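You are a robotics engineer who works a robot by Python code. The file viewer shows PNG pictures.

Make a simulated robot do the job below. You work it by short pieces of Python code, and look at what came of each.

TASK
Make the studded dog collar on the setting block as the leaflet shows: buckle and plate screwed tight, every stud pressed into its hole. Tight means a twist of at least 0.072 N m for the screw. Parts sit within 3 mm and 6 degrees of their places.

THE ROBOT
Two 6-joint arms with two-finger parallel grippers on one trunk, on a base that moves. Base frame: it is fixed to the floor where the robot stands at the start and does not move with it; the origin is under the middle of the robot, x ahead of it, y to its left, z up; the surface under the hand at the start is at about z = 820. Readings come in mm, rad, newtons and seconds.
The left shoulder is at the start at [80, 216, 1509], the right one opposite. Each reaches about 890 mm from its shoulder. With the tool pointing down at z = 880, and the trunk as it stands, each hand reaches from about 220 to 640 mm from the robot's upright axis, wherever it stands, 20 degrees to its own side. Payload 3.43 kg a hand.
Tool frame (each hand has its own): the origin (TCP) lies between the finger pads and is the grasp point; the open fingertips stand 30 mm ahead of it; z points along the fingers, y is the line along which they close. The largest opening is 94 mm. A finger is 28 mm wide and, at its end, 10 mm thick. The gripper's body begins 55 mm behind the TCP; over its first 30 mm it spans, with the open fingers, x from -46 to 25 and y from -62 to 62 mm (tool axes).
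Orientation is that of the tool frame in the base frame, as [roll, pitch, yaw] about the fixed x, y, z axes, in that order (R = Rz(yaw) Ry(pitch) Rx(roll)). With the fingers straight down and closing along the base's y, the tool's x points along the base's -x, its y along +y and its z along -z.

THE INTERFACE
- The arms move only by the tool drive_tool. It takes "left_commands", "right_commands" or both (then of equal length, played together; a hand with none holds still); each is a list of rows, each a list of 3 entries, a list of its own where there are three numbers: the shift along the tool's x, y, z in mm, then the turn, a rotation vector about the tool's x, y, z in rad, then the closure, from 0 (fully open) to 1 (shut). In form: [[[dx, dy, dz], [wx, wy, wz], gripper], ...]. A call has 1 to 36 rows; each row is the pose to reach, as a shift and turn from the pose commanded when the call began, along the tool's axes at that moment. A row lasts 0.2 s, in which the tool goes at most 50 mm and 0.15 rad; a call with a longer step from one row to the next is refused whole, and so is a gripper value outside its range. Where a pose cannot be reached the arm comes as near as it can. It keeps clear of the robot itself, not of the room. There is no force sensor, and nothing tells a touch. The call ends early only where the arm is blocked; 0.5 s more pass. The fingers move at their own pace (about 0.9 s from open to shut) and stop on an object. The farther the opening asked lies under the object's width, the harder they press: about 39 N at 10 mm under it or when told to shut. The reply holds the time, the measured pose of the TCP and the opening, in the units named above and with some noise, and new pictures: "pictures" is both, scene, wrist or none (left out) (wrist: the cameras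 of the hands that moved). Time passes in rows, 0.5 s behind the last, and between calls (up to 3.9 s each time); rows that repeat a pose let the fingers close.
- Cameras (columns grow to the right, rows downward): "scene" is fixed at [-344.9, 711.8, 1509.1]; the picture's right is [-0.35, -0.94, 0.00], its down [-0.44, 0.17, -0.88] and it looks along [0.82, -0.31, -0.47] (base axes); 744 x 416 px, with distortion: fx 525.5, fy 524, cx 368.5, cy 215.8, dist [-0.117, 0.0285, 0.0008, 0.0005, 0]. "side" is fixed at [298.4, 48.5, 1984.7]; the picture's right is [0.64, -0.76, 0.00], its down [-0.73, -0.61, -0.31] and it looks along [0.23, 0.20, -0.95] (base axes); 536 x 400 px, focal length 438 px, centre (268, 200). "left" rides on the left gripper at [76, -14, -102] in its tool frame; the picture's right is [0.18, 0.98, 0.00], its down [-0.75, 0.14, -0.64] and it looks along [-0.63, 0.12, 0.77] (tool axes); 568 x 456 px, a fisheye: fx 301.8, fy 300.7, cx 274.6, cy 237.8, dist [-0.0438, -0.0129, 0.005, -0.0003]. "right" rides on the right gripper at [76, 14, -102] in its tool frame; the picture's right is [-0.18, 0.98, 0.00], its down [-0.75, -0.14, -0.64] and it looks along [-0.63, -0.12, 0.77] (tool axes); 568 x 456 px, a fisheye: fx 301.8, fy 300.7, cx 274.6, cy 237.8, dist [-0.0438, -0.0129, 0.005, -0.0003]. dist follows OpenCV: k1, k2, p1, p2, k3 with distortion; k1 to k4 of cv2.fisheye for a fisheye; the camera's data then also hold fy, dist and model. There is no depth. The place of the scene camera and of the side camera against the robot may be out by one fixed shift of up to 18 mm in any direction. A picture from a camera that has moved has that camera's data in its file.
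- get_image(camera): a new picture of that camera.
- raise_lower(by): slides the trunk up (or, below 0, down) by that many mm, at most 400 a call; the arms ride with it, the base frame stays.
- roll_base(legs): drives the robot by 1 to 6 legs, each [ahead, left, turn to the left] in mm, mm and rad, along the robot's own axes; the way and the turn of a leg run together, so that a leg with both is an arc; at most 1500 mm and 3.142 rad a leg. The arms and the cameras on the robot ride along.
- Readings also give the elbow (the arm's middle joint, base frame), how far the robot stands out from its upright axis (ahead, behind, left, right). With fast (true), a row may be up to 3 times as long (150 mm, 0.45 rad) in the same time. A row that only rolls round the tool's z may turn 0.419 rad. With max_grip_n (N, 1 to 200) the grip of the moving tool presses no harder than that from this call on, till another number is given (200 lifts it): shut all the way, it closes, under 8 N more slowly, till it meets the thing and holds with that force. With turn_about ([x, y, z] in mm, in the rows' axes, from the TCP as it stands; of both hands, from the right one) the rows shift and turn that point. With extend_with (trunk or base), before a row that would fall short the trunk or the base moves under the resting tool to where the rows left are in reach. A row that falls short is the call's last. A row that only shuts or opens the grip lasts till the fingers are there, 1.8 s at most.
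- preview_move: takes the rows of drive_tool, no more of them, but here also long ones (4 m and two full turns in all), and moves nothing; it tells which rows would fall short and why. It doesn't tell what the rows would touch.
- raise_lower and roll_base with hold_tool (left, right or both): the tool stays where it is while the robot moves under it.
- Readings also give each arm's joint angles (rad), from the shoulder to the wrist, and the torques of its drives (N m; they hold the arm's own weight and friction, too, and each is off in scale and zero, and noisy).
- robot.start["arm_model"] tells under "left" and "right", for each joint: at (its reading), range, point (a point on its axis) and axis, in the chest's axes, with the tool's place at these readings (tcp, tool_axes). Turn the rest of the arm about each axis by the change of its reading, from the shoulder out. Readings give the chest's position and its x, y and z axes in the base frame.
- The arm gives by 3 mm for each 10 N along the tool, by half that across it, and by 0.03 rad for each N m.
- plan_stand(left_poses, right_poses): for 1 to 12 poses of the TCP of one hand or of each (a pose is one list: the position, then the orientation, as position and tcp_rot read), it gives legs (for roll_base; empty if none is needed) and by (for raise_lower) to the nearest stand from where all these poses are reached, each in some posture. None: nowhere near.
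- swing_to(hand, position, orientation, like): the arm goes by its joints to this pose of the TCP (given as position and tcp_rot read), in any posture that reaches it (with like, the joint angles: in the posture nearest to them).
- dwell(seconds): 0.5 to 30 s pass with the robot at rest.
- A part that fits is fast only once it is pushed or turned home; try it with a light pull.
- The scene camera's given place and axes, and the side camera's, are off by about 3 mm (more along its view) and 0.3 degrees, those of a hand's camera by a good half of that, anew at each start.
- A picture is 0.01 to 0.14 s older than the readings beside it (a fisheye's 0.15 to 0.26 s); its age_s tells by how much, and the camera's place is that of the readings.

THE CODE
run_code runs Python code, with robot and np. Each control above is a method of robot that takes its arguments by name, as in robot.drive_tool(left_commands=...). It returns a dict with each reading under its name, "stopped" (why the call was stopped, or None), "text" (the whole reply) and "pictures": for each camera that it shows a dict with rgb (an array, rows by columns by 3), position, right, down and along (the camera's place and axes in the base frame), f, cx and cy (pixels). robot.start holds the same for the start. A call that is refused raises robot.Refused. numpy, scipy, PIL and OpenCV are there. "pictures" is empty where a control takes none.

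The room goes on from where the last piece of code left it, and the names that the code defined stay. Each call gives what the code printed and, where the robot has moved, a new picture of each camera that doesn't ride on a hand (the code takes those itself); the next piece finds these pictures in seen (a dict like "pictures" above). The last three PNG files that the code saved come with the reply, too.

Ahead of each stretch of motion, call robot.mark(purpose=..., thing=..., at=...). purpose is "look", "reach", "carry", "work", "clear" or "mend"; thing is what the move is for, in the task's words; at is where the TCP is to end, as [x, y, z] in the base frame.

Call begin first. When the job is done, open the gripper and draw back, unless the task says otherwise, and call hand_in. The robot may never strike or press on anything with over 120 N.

Request:
begin()

```text
The code runs in /workdir/runs/start0.
time: 0.0
left_position: [451.6, 450.5, 1043.4]
left_tcp_rot: [3.14, 0.0, 3.141]
left_opening: 94.2
left_joint angles: [0.562, 0.264, 0.0, 1.674, 0.0, -1.937, -0.562]
left_joint torques: [-0.81, 12.4, 0.44, 4.48, 0.3, 0.07, -0.01]
left_elbow: [189.3, 287.3, 1168.9]
right_position: [619.0, -76.7, 1133.7]
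right_tcp_rot: [3.141, -0.002, 3.141]
right_opening: 93.9
right_joint angles: [-0.25, 0.66, 0.0, 1.325, 0.0, -1.984, 0.25]
right_joint torques: [3.58, 28.33, 0.63, 8.88, -0.03, -0.06, -0.26]
right_elbow: [325.3, -154.5, 1244.2]
trunk travel left (down, up): [-840.0, 0.0]
robot x, y, heading: [-1.4, 1.0, -0.002]
stands out: [668.0, 332.0, 512.0, 304.0]
chest position: [0.7, 0.6, 1508.2]
chest axes: [[1.0, 0.0, -0.0003], [0.0, 1.0, -0.0001], [0.0003, 0.0001, 1.0]]
at 0 s; pictures: scene, side
```

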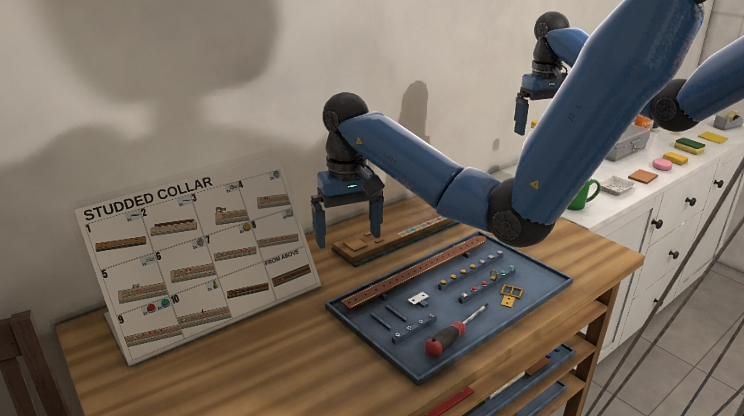

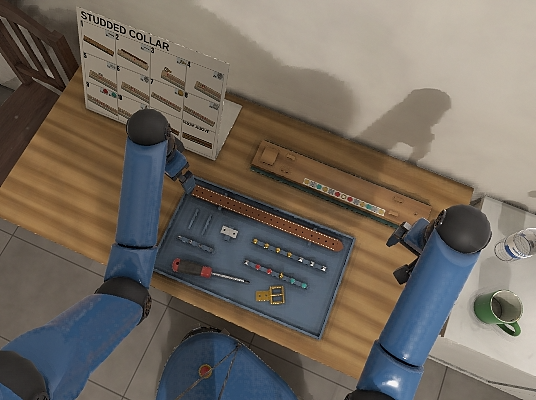

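```python
from PIL import Image
import cv2, json
print(robot.start.keys())
print({k:v for k,v in robot.start.items() if k not in('pictures','text')})
P={}
for c in ['scene','side','left','right']:
    r=robot.get_image(camera=c)
    P[c]=r['pictures'][c]
    print(c,{k:v for k,v in P[c].items() if k!='rgb'})
def save(img,name,box=None,s=1):
    im=Image.fromarray(img)
    if box: im=im.crop(box)
    im=im.resize((int(im.width*s),int(im.height*s)),Image.BICUBIC)
    im.save(name)
save(P['scene']['rgb'],'a.png',(60,150,340,380),5)
save(P['left']['rgb'],'b.png',None,2)
save(P['right']['rgb'],'c.png',None,2)
```

```text
dict_keys(['stopped', 'text', 'time', 'left_position', 'left_tcp_rot', 'left_opening', 'left_joint angles', 'left_joint torques', 'left_elbow', 'right_position', 'right_tcp_rot', 'right_opening', 'right_joint angles', 'right_joint torques', 'right_elbow', 'trunk travel left (down, up)', 'robot x, y, heading', 'stands out', 'chest position', 'chest axes', 'pictures', 'arm_model'])
{'stopped': None, 'time': 0.0, 'left_position': [451.6, 450.5, 1043.4], 'left_tcp_rot': [3.14, 0.0, 3.141], 'left_opening': 94.2, 'left_joint angles': [0.562, 0.264, 0.0, 1.674, 0.0, -1.937, -0.562], 'left_joint torques': [-0.81, 12.4, 0.44, 4.48, 0.3, 0.07, -0.01], 'left_elbow': [189.3, 287.3, 1168.9], 'right_position': [619.0, -76.7, 1133.7], 'right_tcp_rot': [3.141, -0.002, 3.141], 'right_opening': 93.9, 'right_joint angles': [-0.25, 0.66, 0.0, 1.325, 0.0, -1.984, 0.25], 'right_joint torques': [3.58, 28.33, 0.63, 8.88, -0.03, -0.06, -0.26], 'right_elbow': [325.3, -154.5, 1244.2], 'trunk travel left (down, up)': [-840.0, 0.0], 'robot x, y, heading': [-1.4, 1.0, -0.002], 'stands out': [668.0, 332.0, 512.0, 304.0], 'chest position': [0.7, 0.6, 1508.2], 'chest axes': [[1.0, 0.0, -0.0003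], [0.0, 1.0, -0.0001], [0.0003, 0.0001, 1.0]], 'arm_model': {'left': {'at': [0.56235, 0.2632, 0.0, 1.67412, 0.0, -1.93732, -0.56235], 'range': [[-1.8675, 1.8675], [-1.15192, 2.16421], [0.0, 0.0], [0.03491, 2.56563], [-2.86234, 2.86234], [-2.00713, 2.00713], [-3.00197, 3.00197]], 'point': [[79.6, 215.5, 102.1], [79.6, 215.5, 0.2], [103.6, 230.6, -104.7], [189.7, 284.9, -340.0], [281.2, 342.5, -338.2], [451.7, 450.0, -260.7], [451.7, 450.0, -330.7]], 'axis': [[-0.0003, -0.0001, 1.0], [0.5332, -0.846, 0.0001], [0.0, 0.0, 0.0], [0.5332, -0.846, 0.0001], [-0.7897, -0.4978, -0.3586], [0.5332, -0.846, 0.0], [-0.0002, -0.0001, 1.0]], 'slides': [False, False, False, False, False, False, False], 'tcp': [451.8, 450.0, -465.7], 'tool_axes': [[-1.0, 0.0, -0.0002], [0.0, 1.0, 0.0001], [0.0002, 0.0001, -1.0]]}, 'right': {'at': [-0.24923, 0.65956, 0.0, 1.32436, 0.0, -1.98392, 0.24923], 'range': [[-1.8675, 1.8675], [-1.15192, 2.16421], [0.0, 0.0], [0.03491, 2.56563], [-2.86234, 2.86234], [-2.00713, 2.00713], [-3.00197, 3.00197]], 'point': [[79.6, -215.8, 102.1], [79.6, -215.8, 0.2], [144.2, -199.3, -85.7], [323.3, -153.7, -263.4], [427.9, -127.1, -256.5], [619.5, -78.3, -169.8], [619.5, -78.3, -239.8]], 'axis': [[0.0003, 0.0001, -1.0], [0.2467, -0.9691, 0.0], [0.0, 0.0, 0.0], [0.2467, -0.9691, 0.0], [0.8875, 0.2259, 0.4017], [0.2466, -0.9691, 0.0001], [0.0002, 0.0, -1.0]], 'slides': [False, False, False, False, False, False, False], 'tcp': [619.5, -78.3, -374.8], 'tool_axes': [[-1.0, 0.0, -0.0002], [0.0, 1.0, 0.0], [0.0002, 0.0, -1.0]]}}}
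scene {'position': array([-344.9,  711.8, 1509.1]), 'right': array([-0.3545, -0.9351,  0.    ]), 'down': array([-0.4422,  0.1676, -0.8811]), 'along': array([ 0.8239, -0.3123, -0.4729]), 'f': 525.5, 'cx': 368.5, 'cy': 215.8, 'fy': 524.0, 'dist': array([-0.117 ,  0.0285,  0.0008,  0.0005,  0.    ]), 'model': 'radial', 'age_s': 0.035}
side {'position': array([ 298.4,   48.5, 1984.7]), 'right': array([ 0.6445, -0.7646,  0.    ]), 'down': array([-0.7282, -0.6137, -0.3052]), 'along': array([ 0.2334,  0.1967, -0.9523]), 'f': 438.4, 'cx': 268.0, 'cy': 200.0, 'age_s': 0.029}
left {'position': array([ 377. ,  435.2, 1146.4]), 'right': array([-1.843e-01,  9.829e-01, -1.000e-04]), 'down': array([0.7534, 0.1413, 0.6422]), 'along': array([ 0.6312,  0.1183, -0.7665]), 'f': 301.8, 'cx': 274.6, 'cy': 237.8, 'fy': 300.7, 'dist': array([-0.0438, -0.0129,  0.005 , -0.0003]), 'model': 'fisheye', 'age_s': 0.201}
right {'position': array([ 544.6,  -64.4, 1236.1]), 'right': array([ 0.1833,  0.983 , -0.001 ]), 'down': array([ 0.7547, -0.1401,  0.641 ]), 'along': array([ 0.63  , -0.1184, -0.7676]), 'f': 301.8, 'cx': 274.6, 'cy': 237.8, 'fy': 300.7, 'dist': array([-0.0438, -0.0129,  0.005 , -0.0003]), 'model': 'fisheye', 'age_s': 0.208}
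at 0 s; pictures: a.png, b.png, c.png
```

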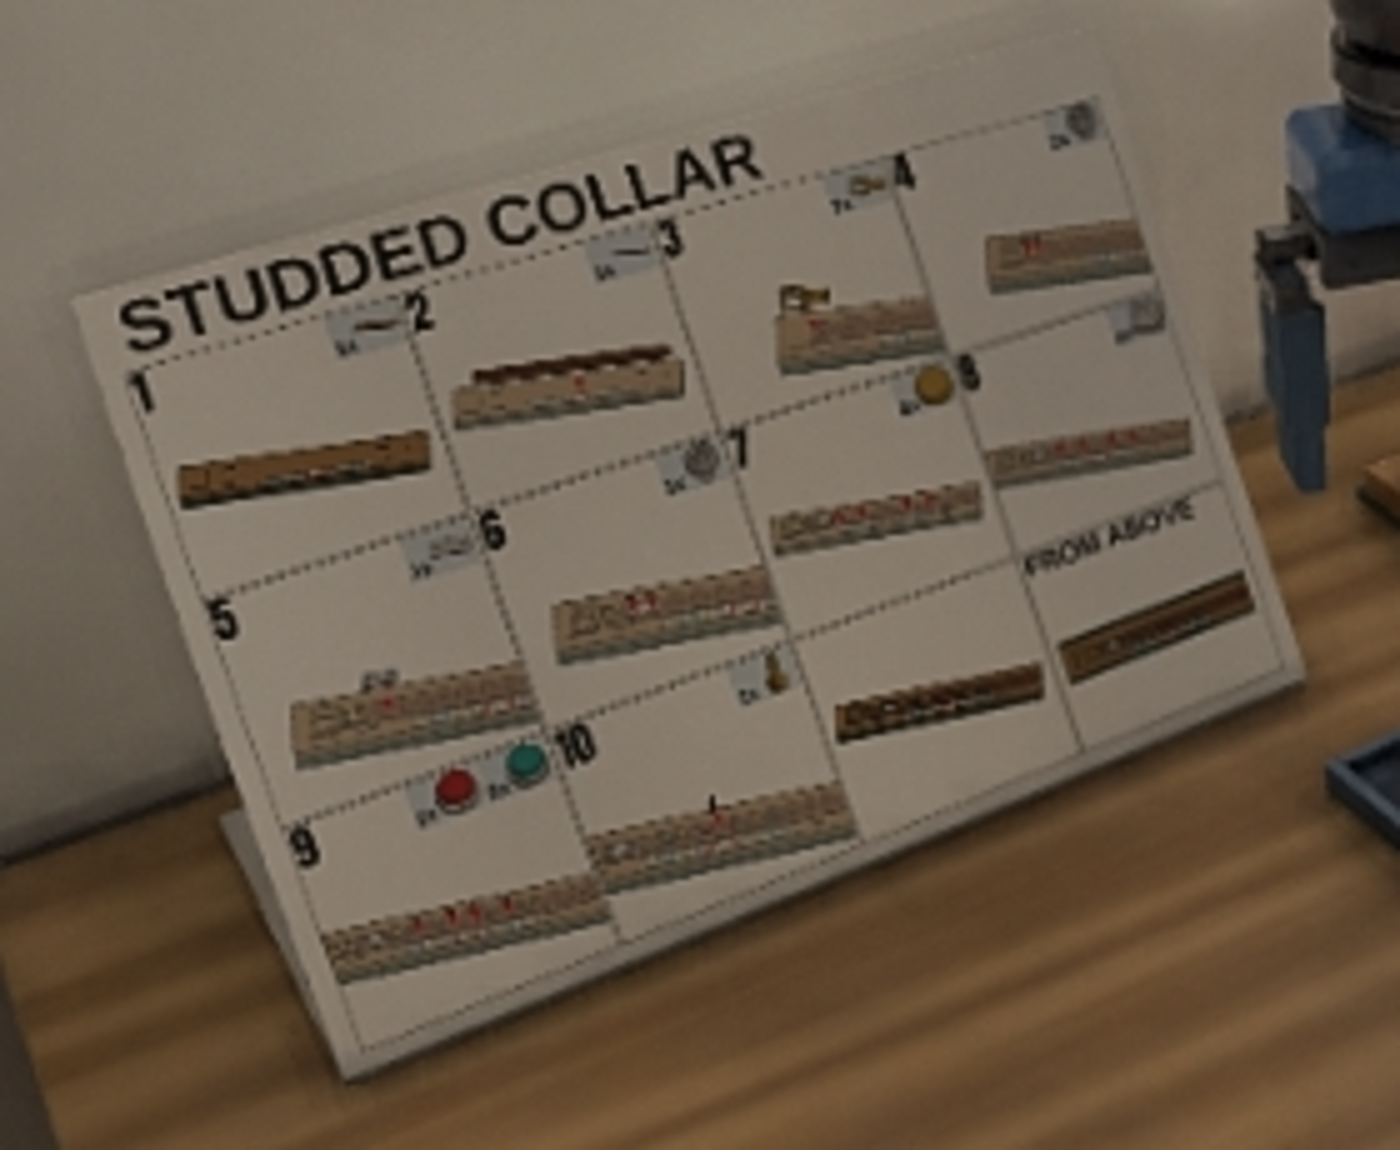

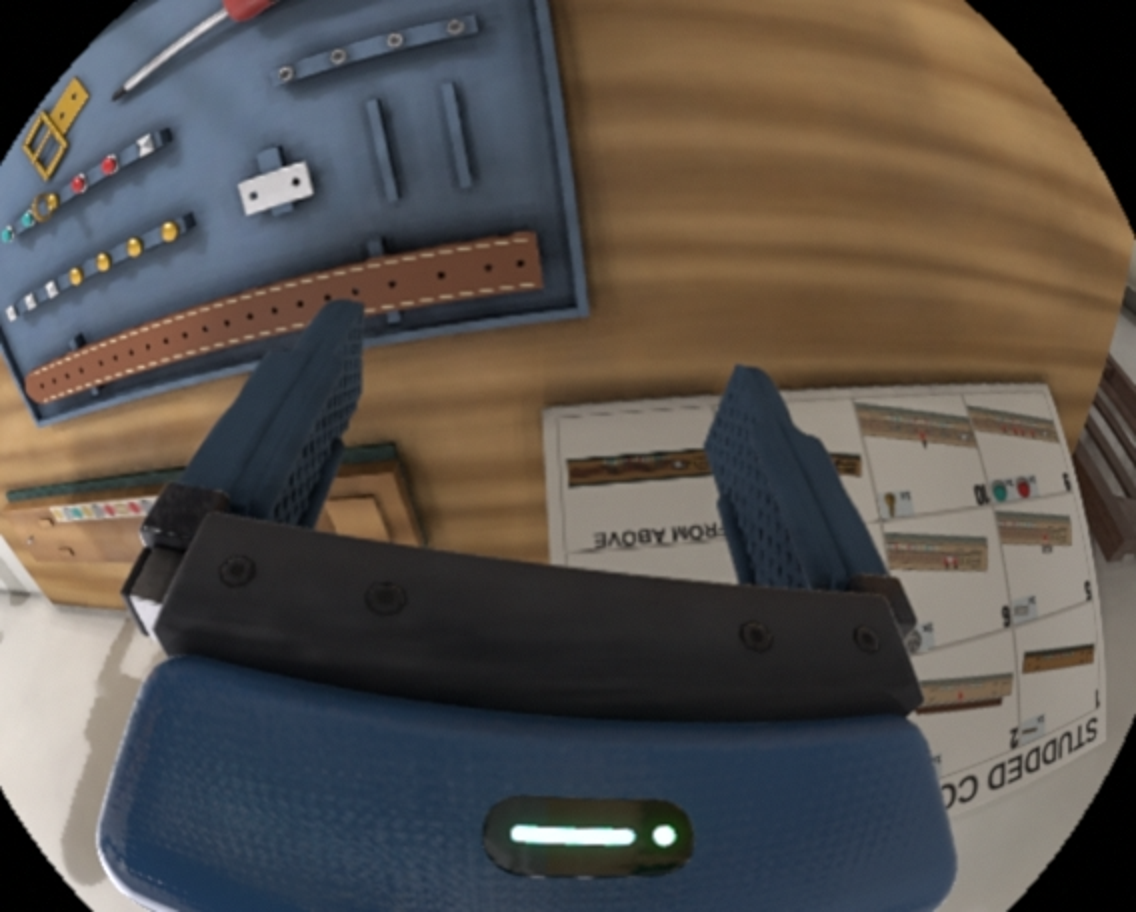

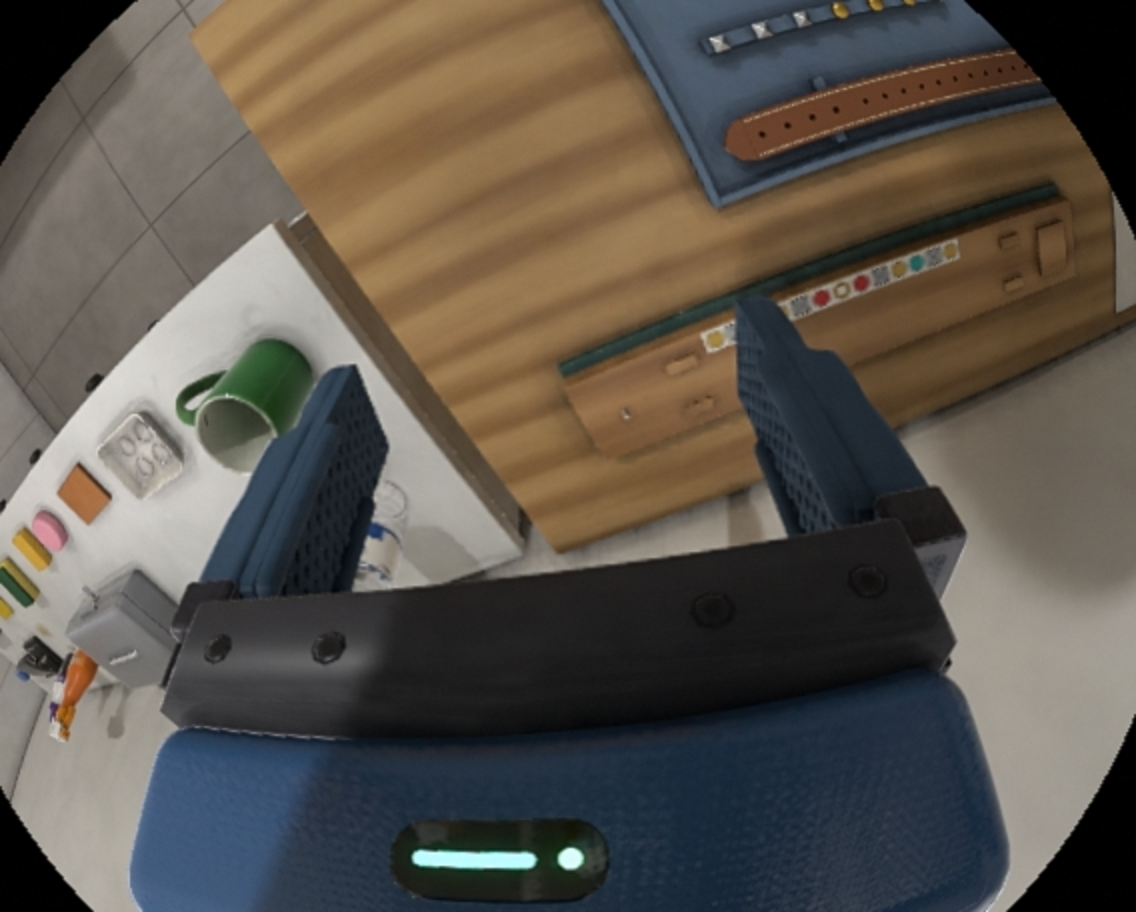

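```python
save(P['side']['rgb'],'a.png',(140,130,450,350),5)
save(P['scene']['rgb'],'b.png',(310,200,590,400),5)
save(P['side']['rgb'],'c.png',(60,0,250,170),7)
```

```text
at 0 s; pictures: a.png, b.png, c.png
```

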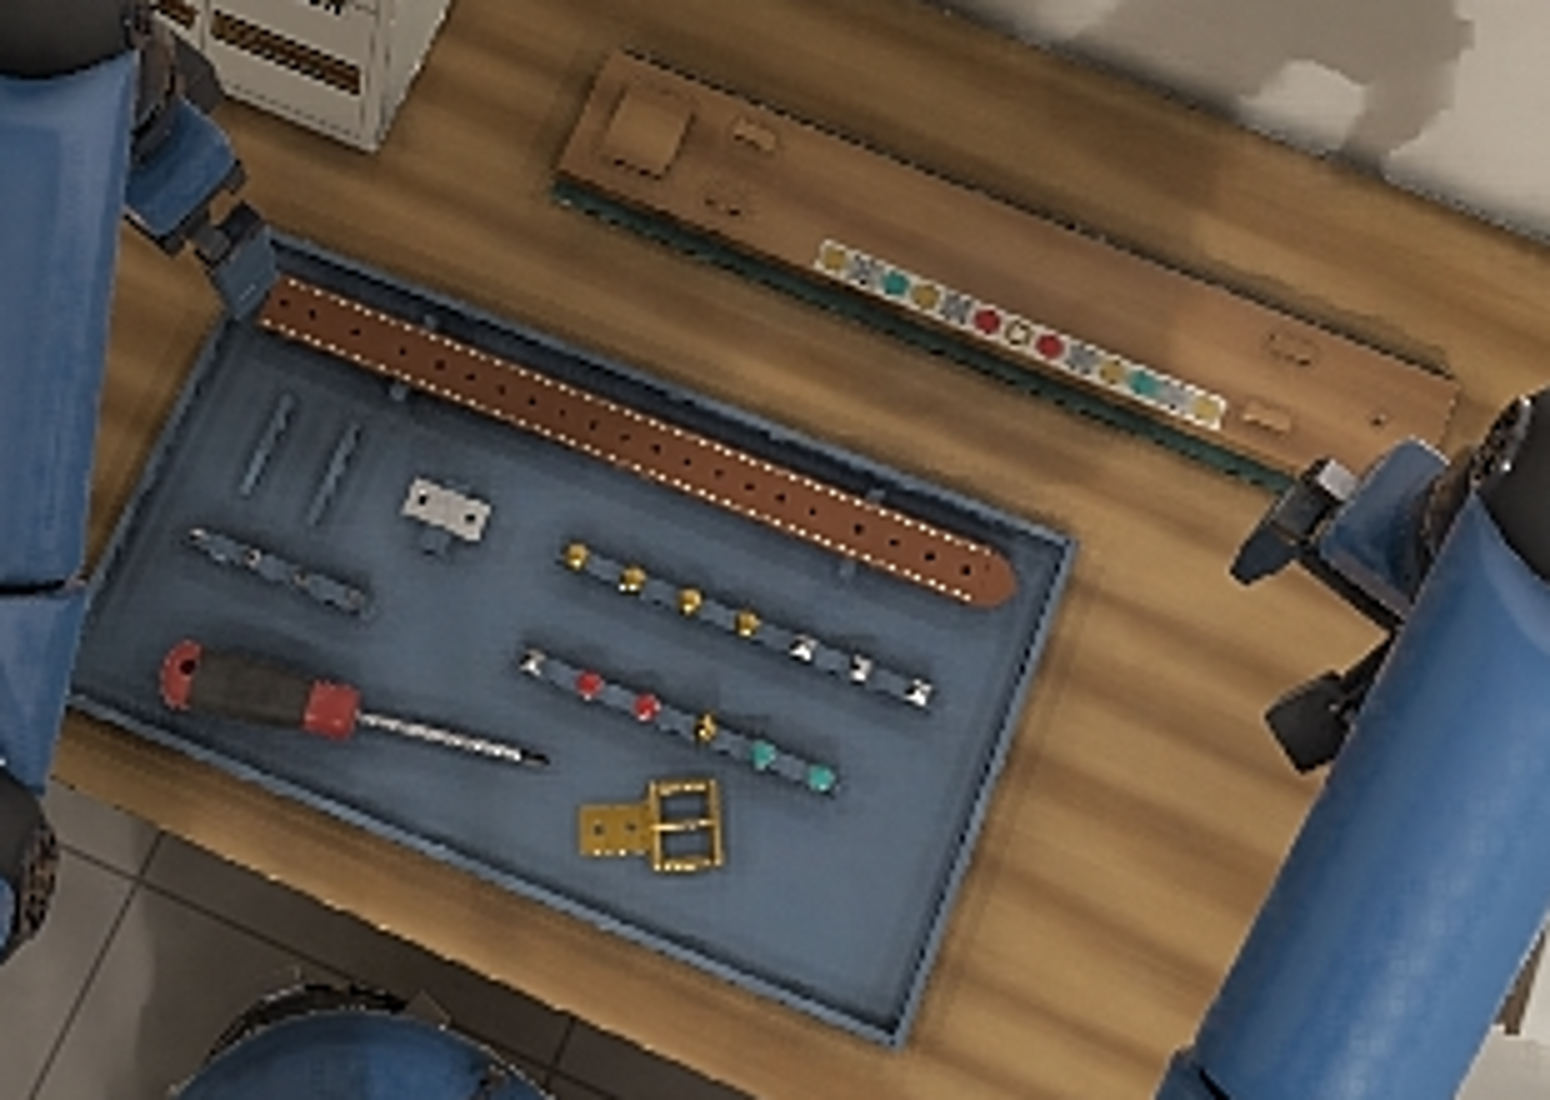

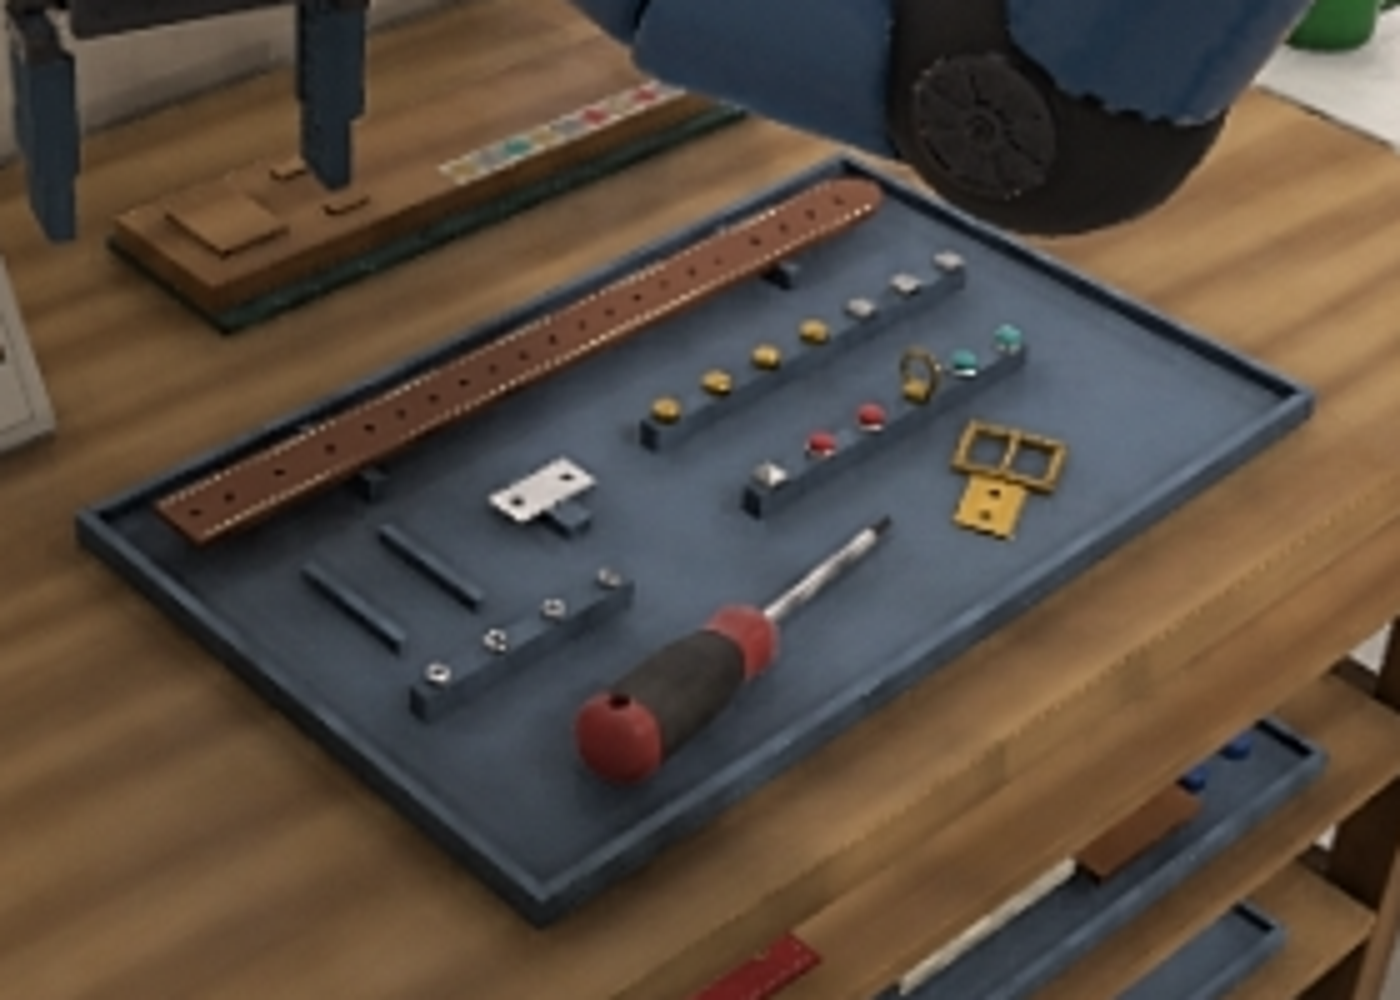

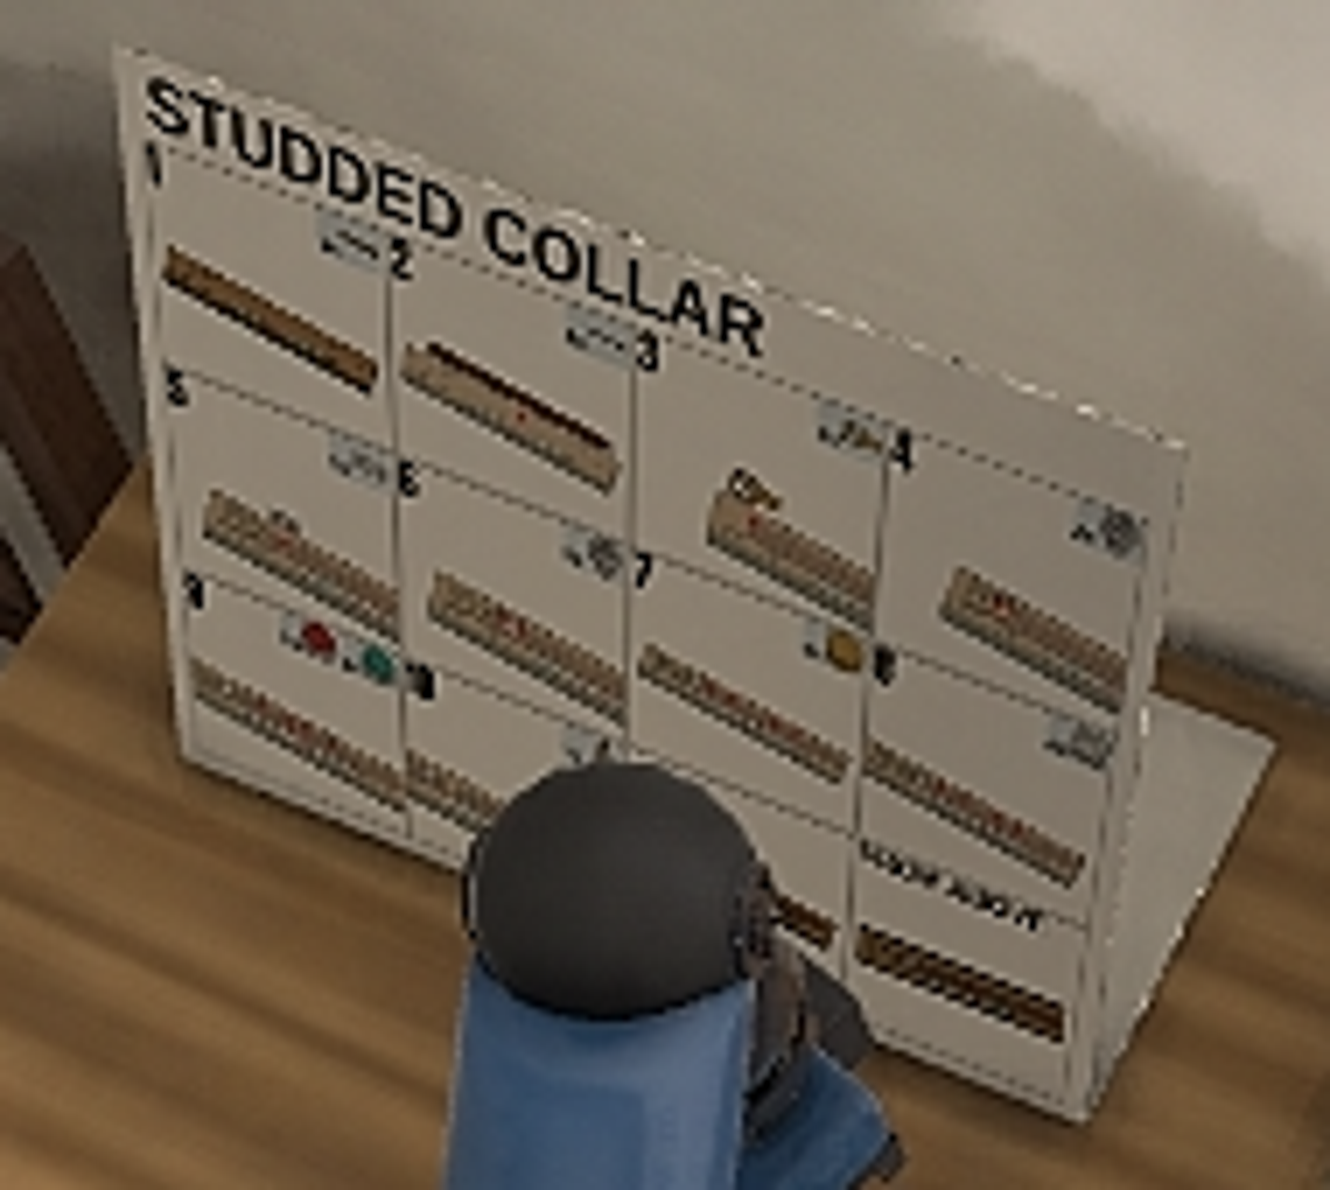

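```python
from scipy.spatial.transform import Rotation as Rot
from scipy.optimize import least_squares
from PIL import ImageDraw
np.set_printoptions(precision=2,suppress=True,linewidth=160)
def camR(p):
    M=np.array([p['right'],p['down'],p['along']],float)
    u,s,vt=np.linalg.svd(M); return u@vt
def proj(p,X):
    X=np.asarray(X,float); c=(X-p['position'])@camR(p).T
    m=p.get('model'); fy=p.get('fy',p['f'])
    if m=='fisheye':
        r=np.hypot(c[...,0],c[...,1])+1e-12; th=np.arctan2(r,c[...,2]); k=p['dist']
        td=th*(1+k[0]*th**2+k[1]*th**4+k[2]*th**6+k[3]*th**8)
        x=c[...,0]/r*td; y=c[...,1]/r*td
    else:
        x=c[...,0]/c[...,2]; y=c[...,1]/c[...,2]
        if m=='radial':
            k1,k2,p1,p2,k3=p['dist']; r2=x*x+y*y; g=1+k1*r2+k2*r2**2+k3*r2**3
            x,y=x*g+2*p1*x*y+p2*(r2+2*x*x), y*g+p1*(r2+2*y*y)+2*p2*x*y
    return np.stack([p['f']*x+p['cx'],fy*y+p['cy']],-1)
def ray(p,uv):
    uv=np.asarray(uv,float); m=p.get('model'); fy=p.get('fy',p['f'])
    x=(uv[...,0]-p['cx'])/p['f']; y=(uv[...,1]-p['cy'])/fy
    if m=='fisheye':
        td=np.hypot(x,y)+1e-12; th=td.copy(); k=p['dist']
        for i in range(30): th=td/(1+k[0]*th**2+k[1]*th**4+k[2]*th**6+k[3]*th**8)
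        d=np.stack([x/td*np.sin(th),y/td*np.sin(th),np.cos(th)],-1)
    else:
        if m=='radial':
            k1,k2,p1,p2,k3=p['dist']; x0,y0=x,y
            for i in range(30):
                r2=x*x+y*y; g=1+k1*r2+k2*r2**2+k3*r2**3
                x,y=(x0-2*p1*x*y-p2*(r2+2*x*x))/g,(y0-p1*(r2+2*y*y)-2*p2*x*y)/g
        d=np.stack([x,y,np.ones_like(x)],-1); d=d/np.linalg.norm(d,axis=-1,keepdims=True)
    return d@camR(p)
def onz(p,uv,z):
    d=ray(p,uv); t=(z-p['position'][2])/d[...,2]; return p['position']+d*t[...,None]
def tri(obs):
    A=np.zeros((3,3));b=np.zeros(3)
    for p,uv in obs:
        d=ray(p,uv);M=np.eye(3)-np.outer(d,d);A+=M;b+=M@p['position']
    X=np.linalg.solve(A,b); return X,[proj(p,X)-np.array(uv) for p,uv in obs]
def avgpic(c,n=6):
    L=[robot.get_image(camera=c) for i in range(n)]
    ps=[r['pictures'][c] for r in L]
    p=dict(ps[-1]); p['rgb']=np.mean([q['rgb'].astype(float) for q in ps],0).round().astype(np.uint8)
    for k in ['position','right','down','along']: p[k]=np.mean([q[k] for q in ps],0)
    p['all']=ps; p['reads']=L
    return p
A0={c:avgpic(c,8) for c in ['scene','side','left','right']}
for c in ['left','right']:
    print(np.array([q['position'] for q in A0[c]['all']]))
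    print(np.array([q['along'] for q in A0[c]['all']])*1000)
print(A0['left']['reads'][0].keys()); print(A0['left']['reads'][0]['text'])
# key pts
sd=lambda x,y:(140+(x+.5)/5-.5,130+(y+.5)/5-.5)
sc=lambda x,y:(310+(x+.5)/5-.5,200+(y+.5)/5-.5)
lf=lambda x,y:((x+.5)/2-.5,(y+.5)/2-.5)
pts={'hole0':((285,301),(196,513),(521,263)),'hole1':((312,314),(230,497),(488,268)),'plateL':((423,499),(517,500),(296,182)),'plateR':((471,518),(566,477),(254,195)),
'gold1':((576,556),(665,409),(170,231)),'screw1':((200,538),(437,673),(455,27)),'screw4':((355,598),(608,577),(286,74)),'tip':((548,762),(888,519),(114,97))}
for k,(a,b,c) in pts.items():
    X,e=tri([(A0['side'],sd(*a)),(A0['scene'],sc(*b))]); print(k,X,np.array(e).ravel(),onz(A0['left'],lf(*c),X[2]))
```

```text
[[ 377.   435.2 1146.4]
 [ 377.   435.2 1146.4]
 [ 377.   435.2 1146.4]
 [ 377.   435.2 1146.4]
 [ 377.   435.2 1146.4]
 [ 377.   435.2 1146.4]
 [ 377.   435.2 1146.4]
 [ 377.   435.2 1146.4]]
[[ 631.2  118.3 -766.5]
 [ 631.2  118.3 -766.5]
 [ 631.2  118.3 -766.5]
 [ 631.2  118.3 -766.5]
 [ 631.2  118.3 -766.5]
 [ 631.2  118.3 -766.5]
 [ 631.2  118.3 -766.5]
 [ 631.2  118.3 -766.5]]
[[ 544.6  -64.4 1236.1]
 [ 544.6  -64.4 1236.1]
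 [ 544.6  -64.4 1236.1]
 [ 544.6  -64.4 1236.1]
 [ 544.6  -64.4 1236.1]
 [ 544.6  -64.4 1236.1]
 [ 544.6  -64.4 1236.1]
 [ 544.6  -64.4 1236.1]]
[[ 630.  -118.4 -767.6]
 [ 630.  -118.4 -767.6]
 [ 630.  -118.4 -767.6]
 [ 630.  -118.4 -767.6]
 [ 630.  -118.4 -767.6]
 [ 630.  -118.4 -767.6]
 [ 630.  -118.4 -767.6]
 [ 630.  -118.4 -767.6]]
dict_keys(['stopped', 'text', 'taken', 'pictures'])
taken
hole0 [470.99 448.29 850.92] [ 0.27  1.06 -1.33 -0.62] [482.67 440.04 850.92]
hole1 [475.02 431.91 851.64] [ 0.24  0.97 -1.2  -0.56] [487.97 423.73 851.64]
plateL [437.95 318.63 845.25] [ 0.13  0.69 -0.85 -0.35] [451.26 313.91 845.25]
plateR [446.66 292.19 844.  ] [ 0.15  0.8  -0.96 -0.38] [459.55 287.65 844.  ]
gold1 [466.33 235.16 851.07] [ 0.11  0.62 -0.72 -0.27] [479.13 232.28 851.07]
screw1 [345.9  394.08 849.75] [ 0.09  0.49 -0.65 -0.27] [361.92 387.76 849.75]
screw4 [374.47 309.05 849.81] [ 0.13  0.78 -0.99 -0.38] [389.09 304.6  849.81]
tip [376.26 177.46 839.92] [ 0.07  0.58 -0.7  -0.23] [389.79 176.97 839.92]
at 0 s; pictures: none, as the robot has not moved
```

```python
def plane_view(p,O,U,V,ur,vr,s,interp=cv2.INTER_CUBIC):
    us=np.arange(ur[0],ur[1],1/s); vs=np.arange(vr[1],vr[0],-1/s)
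    uu,vv=np.meshgrid(us,vs)
    X=np.asarray(O,float)+uu[...,None]*np.asarray(U,float)+vv[...,None]*np.asarray(V,float)
    m=proj(p,X).astype(np.float32)
    return cv2.remap(p['rgb'],m[...,0],m[...,1],interp)
# leaflet corners
s2=lambda x,y:(60+(x+.5)/5-.5,150+(y+.5)/5-.5)
d2=lambda x,y:(60+(x+.5)/7-.5,0+(y+.5)/7-.5)
L=[]
for a,b in [((72,297),(113,45)),((1098,28),(1186,445)),((1306,680),(1088,1120)),((345,1078),(182,757))]:
    X,e=tri([(A0['scene'],s2(*a)),(A0['side'],d2(*b))]);L.append(X);print(X,e)
L=np.array(L)
U=(L[2]-L[3]);W=np.linalg.norm(U);U/=W;V=(L[0]-L[3]+L[1]-L[2])/2;V-=U*(V@U);Hh=np.linalg.norm(V);V/=Hh
print(W,Hh,U,V)
def enh(im,g=1.6): return np.clip(im.astype(float)*g,0,255).astype(np.uint8)
Image.fromarray(enh(plane_view(A0['scene'],L[3],U,V,(-5,W+5),(-5,Hh+5),4))).save('a.png')
Image.fromarray(enh(plane_view(A0['left'],L[3]+[13,-6,0],U,V,(-15,W+15),(-15,Hh+5),4),1.3)).save('b.png')
Image.fromarray(enh(plane_view(A0['side'],L[3],U,V,(-5,W+5),(-5,Hh+5),4))).save('c.png')
```

```text
[ 595.11  921.76 1093.15] [array([-1.22, -0.84]), array([0.64, 1.  ])]
[ 716.2   519.86 1091.84] [array([-1.51, -0.98]), array([0.59, 1.61])]
[574.93 477.99 829.76] [array([-1.14, -0.57]), array([0.28, 0.96])]
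[450.58 879.06 834.83] [array([-1.44, -0.79]), array([0.48, 0.94])]
419.9348688021687 299.85284151192354 [ 0.3  -0.96 -0.01] [0.48 0.14 0.87]
at 0 s; pictures: a.png, b.png, c.png
```

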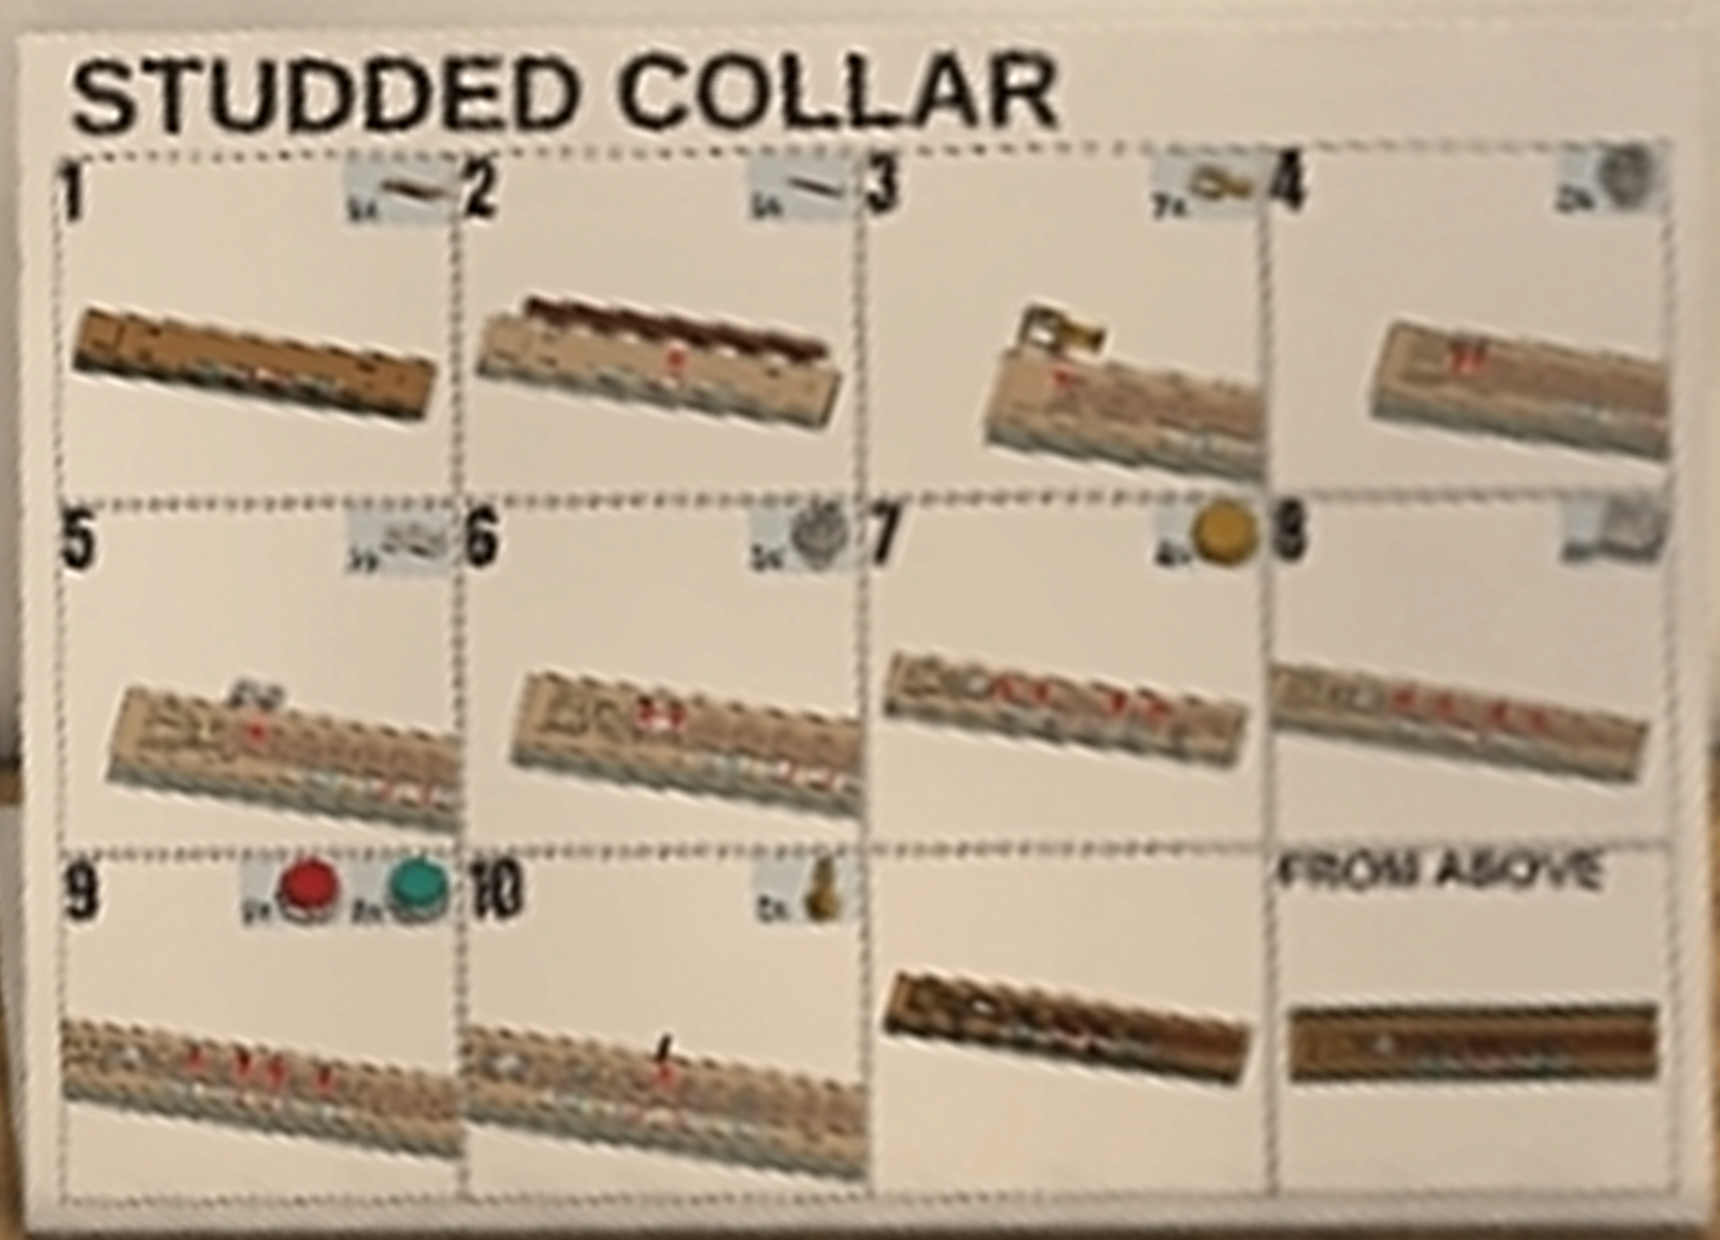

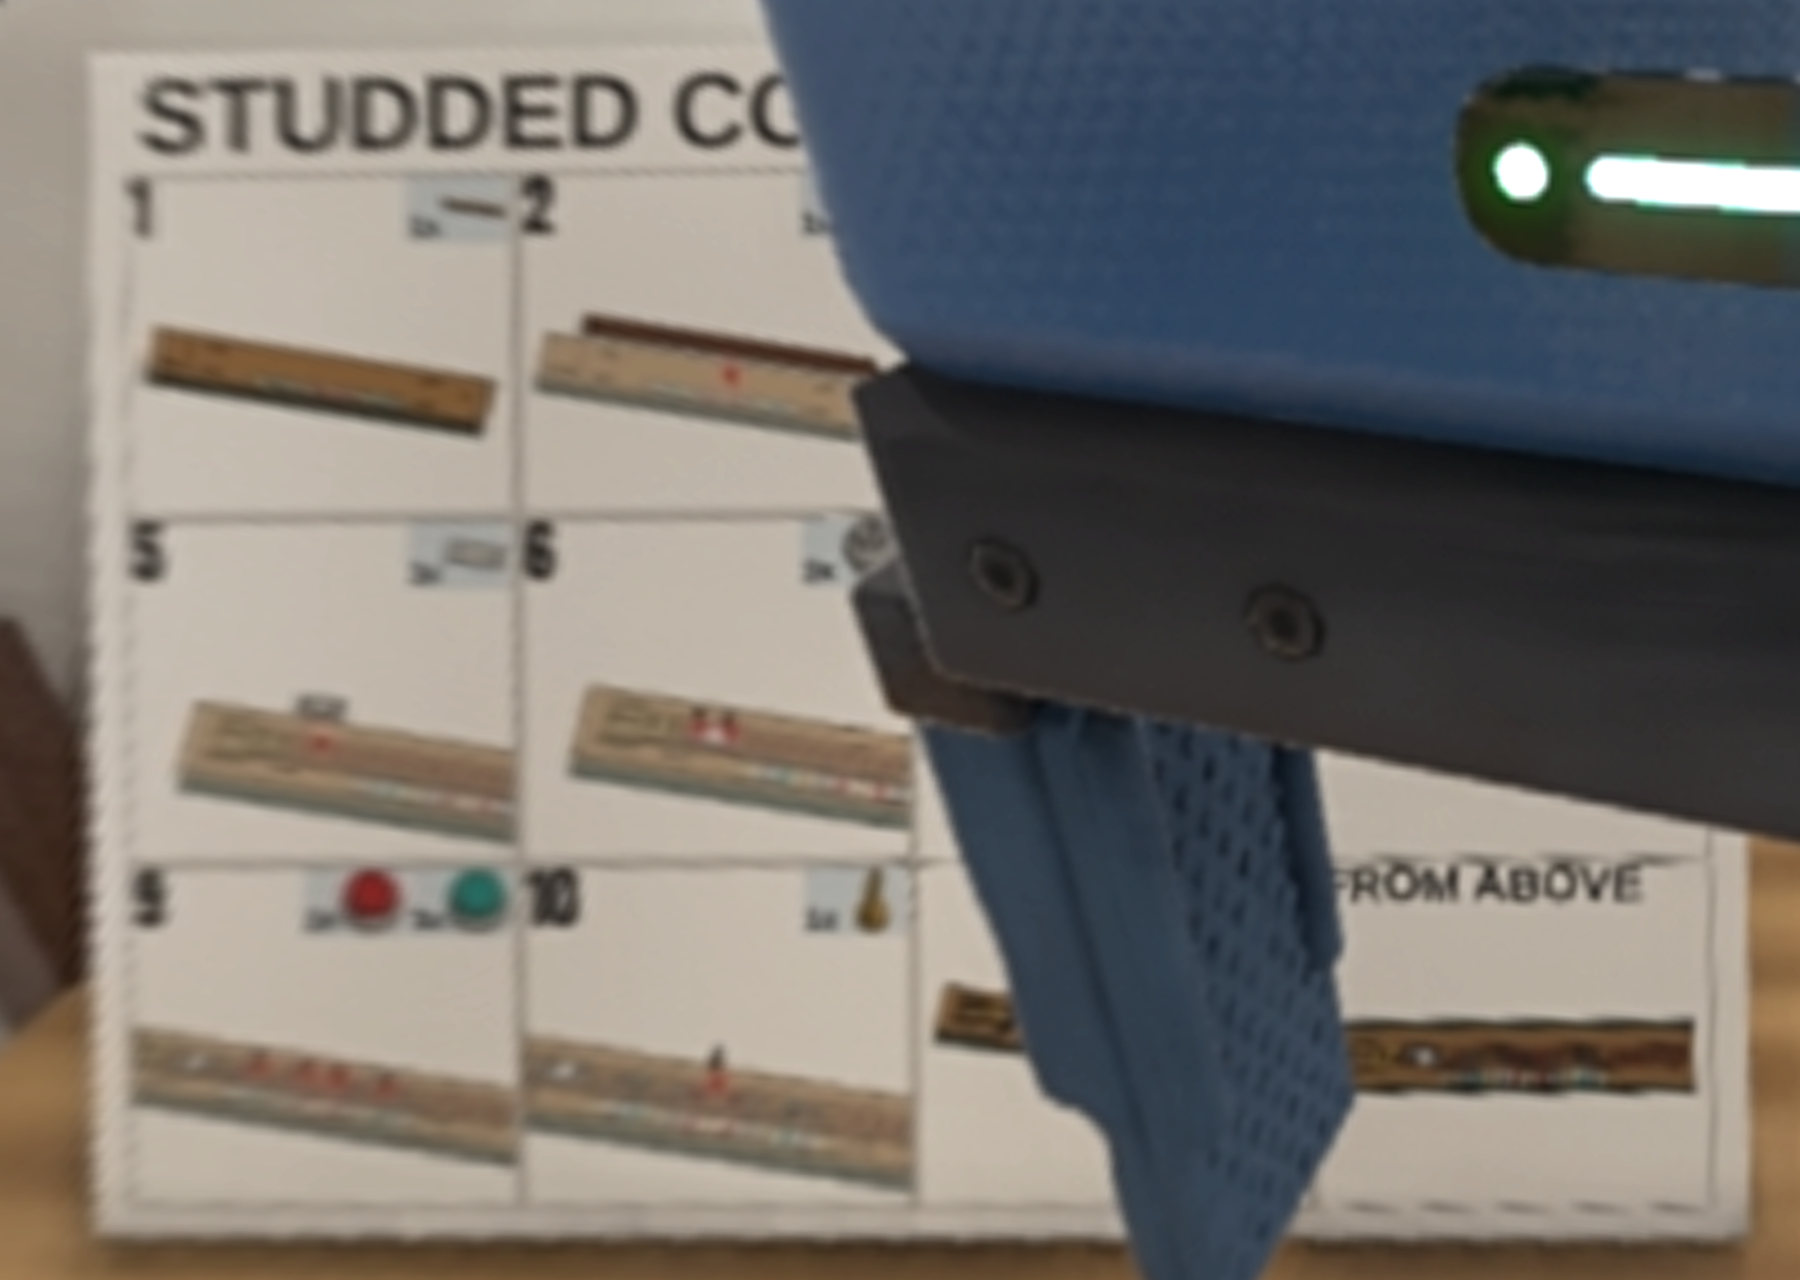

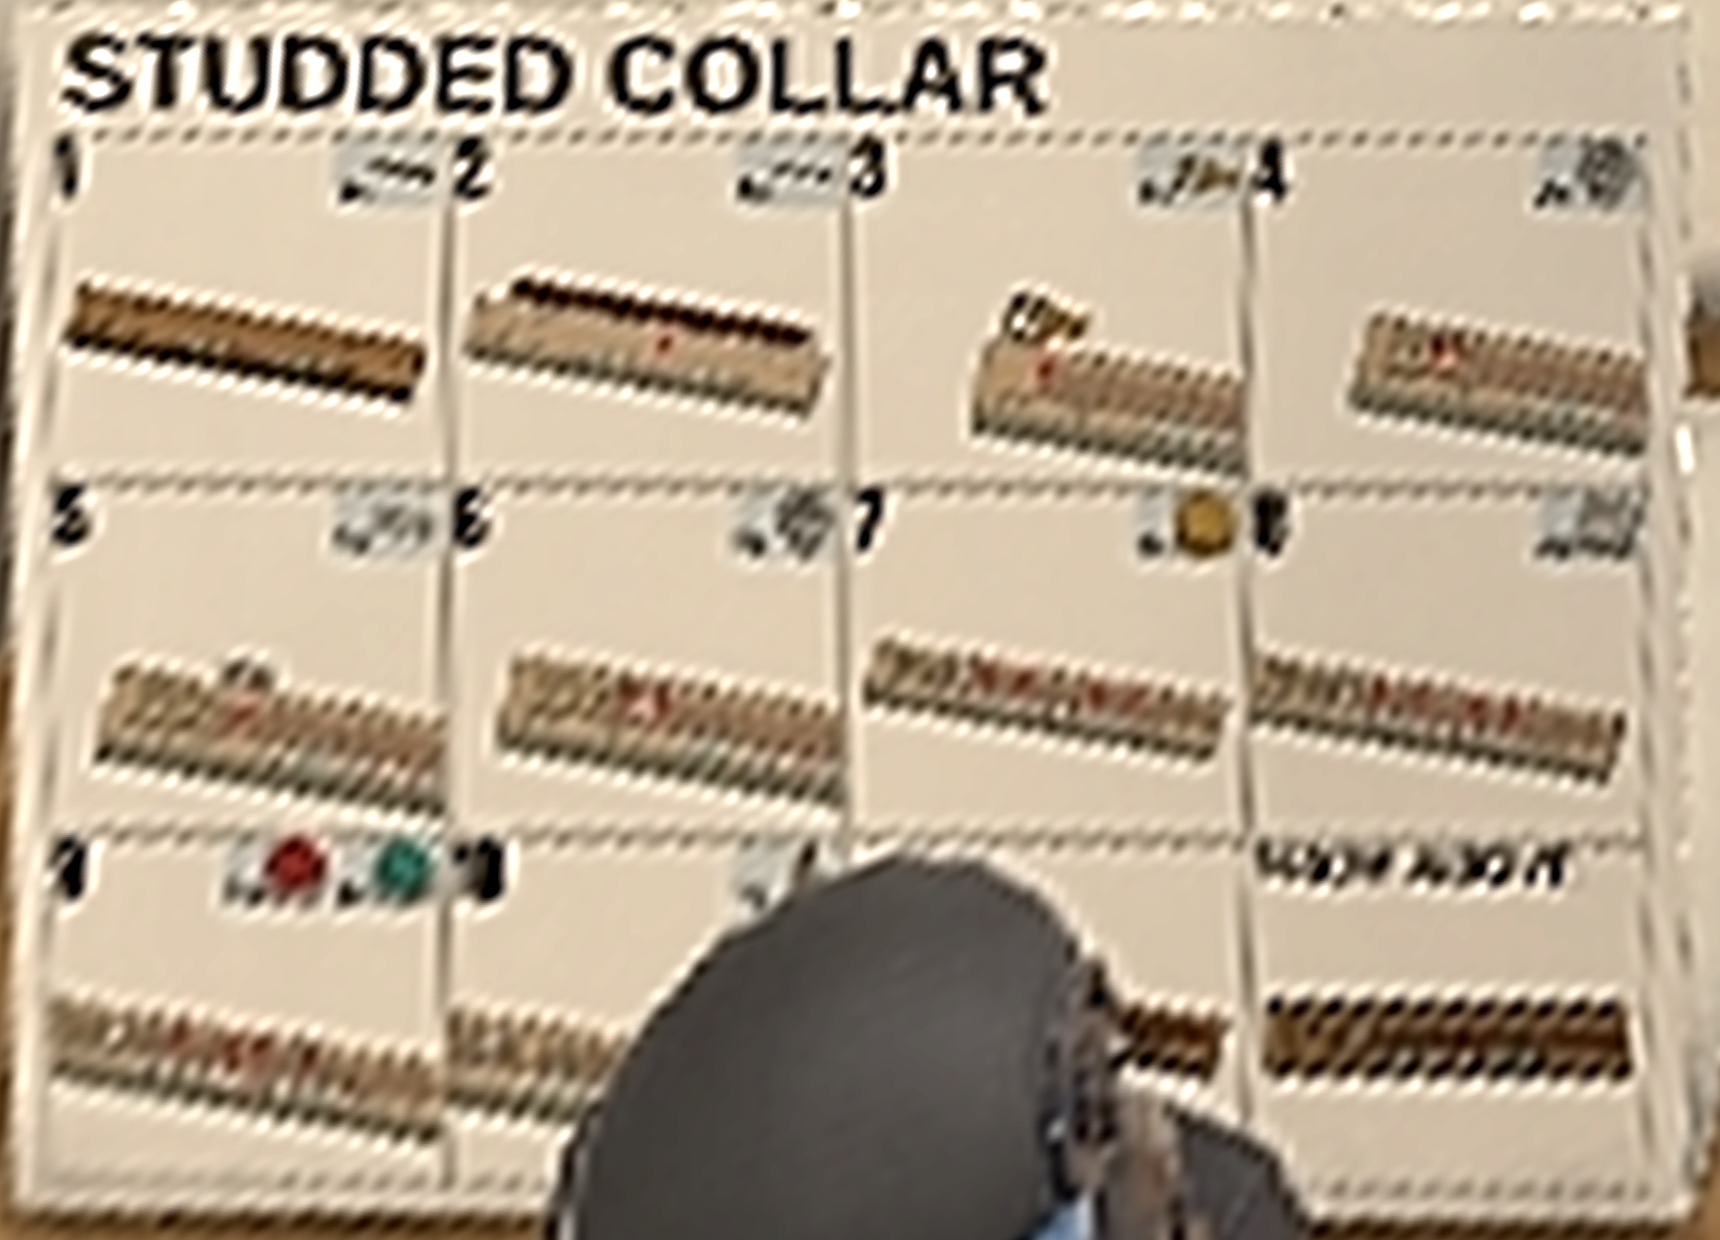

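```python
ang=np.radians(18.5)
TU=np.array([np.sin(ang),-np.cos(ang),0]); TV=np.array([np.cos(ang),np.sin(ang),0]); TZ=np.array([0,0,1.])
def T2B(u,v,z=0): return np.asarray(u)[...,None]*TU+np.asarray(v)[...,None]*TV+np.asarray(z)[...,None]*TZ
def B2T(X): X=np.asarray(X,float); return np.stack([X@TU,X@TV,X[...,2]],-1)
def ortho(p,z,ur,vr,s,name=None,grid=20,g=1.2,marks=None):
    im=enh(plane_view(p,[0,0,z],TU,TV,ur,vr,s),g)
    I=Image.fromarray(im); d=ImageDraw.Draw(I,'RGBA')
    if grid:
        for u in np.arange(np.ceil(ur[0]/grid)*grid,ur[1],grid):
            x=(u-ur[0])*s; d.line([x,0,x,I.height],fill=(255,255,0,50)); d.text((x+2,2),'%g'%u,fill=(255,255,0,255))
        for v in np.arange(np.ceil(vr[0]/grid)*grid,vr[1],grid):
            y=(vr[1]-v)*s; d.line([0,y,I.width,y],fill=(255,255,0,50)); d.text((2,y+2),'%g'%v,fill=(255,255,0,255))
    if marks is not None:
        for m in marks:
            x=(m[0]-ur[0])*s;y=(vr[1]-m[1])*s; d.line([x-6,y,x+6,y],fill=(0,255,0,255)); d.line([x,y-6,x,y+6],fill=(0,255,0,255))
    if name: I.save(name)
    return I
def shifted(p,s):
    q=dict(p); q['position']=p['position']+np.array(s); return q
ortho(shifted(A0['side'],[13,-5,0]),848,(-340,240),(340,810),2.6,'a.png')
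ortho(A0['left'],848,(-340,240),(340,810),2.6,'b.png')
ortho(A0['right'],848,(-340,240),(340,810),2.6,'c.png')
```

```text
at 0 s; pictures: a.png, b.png, c.png
```

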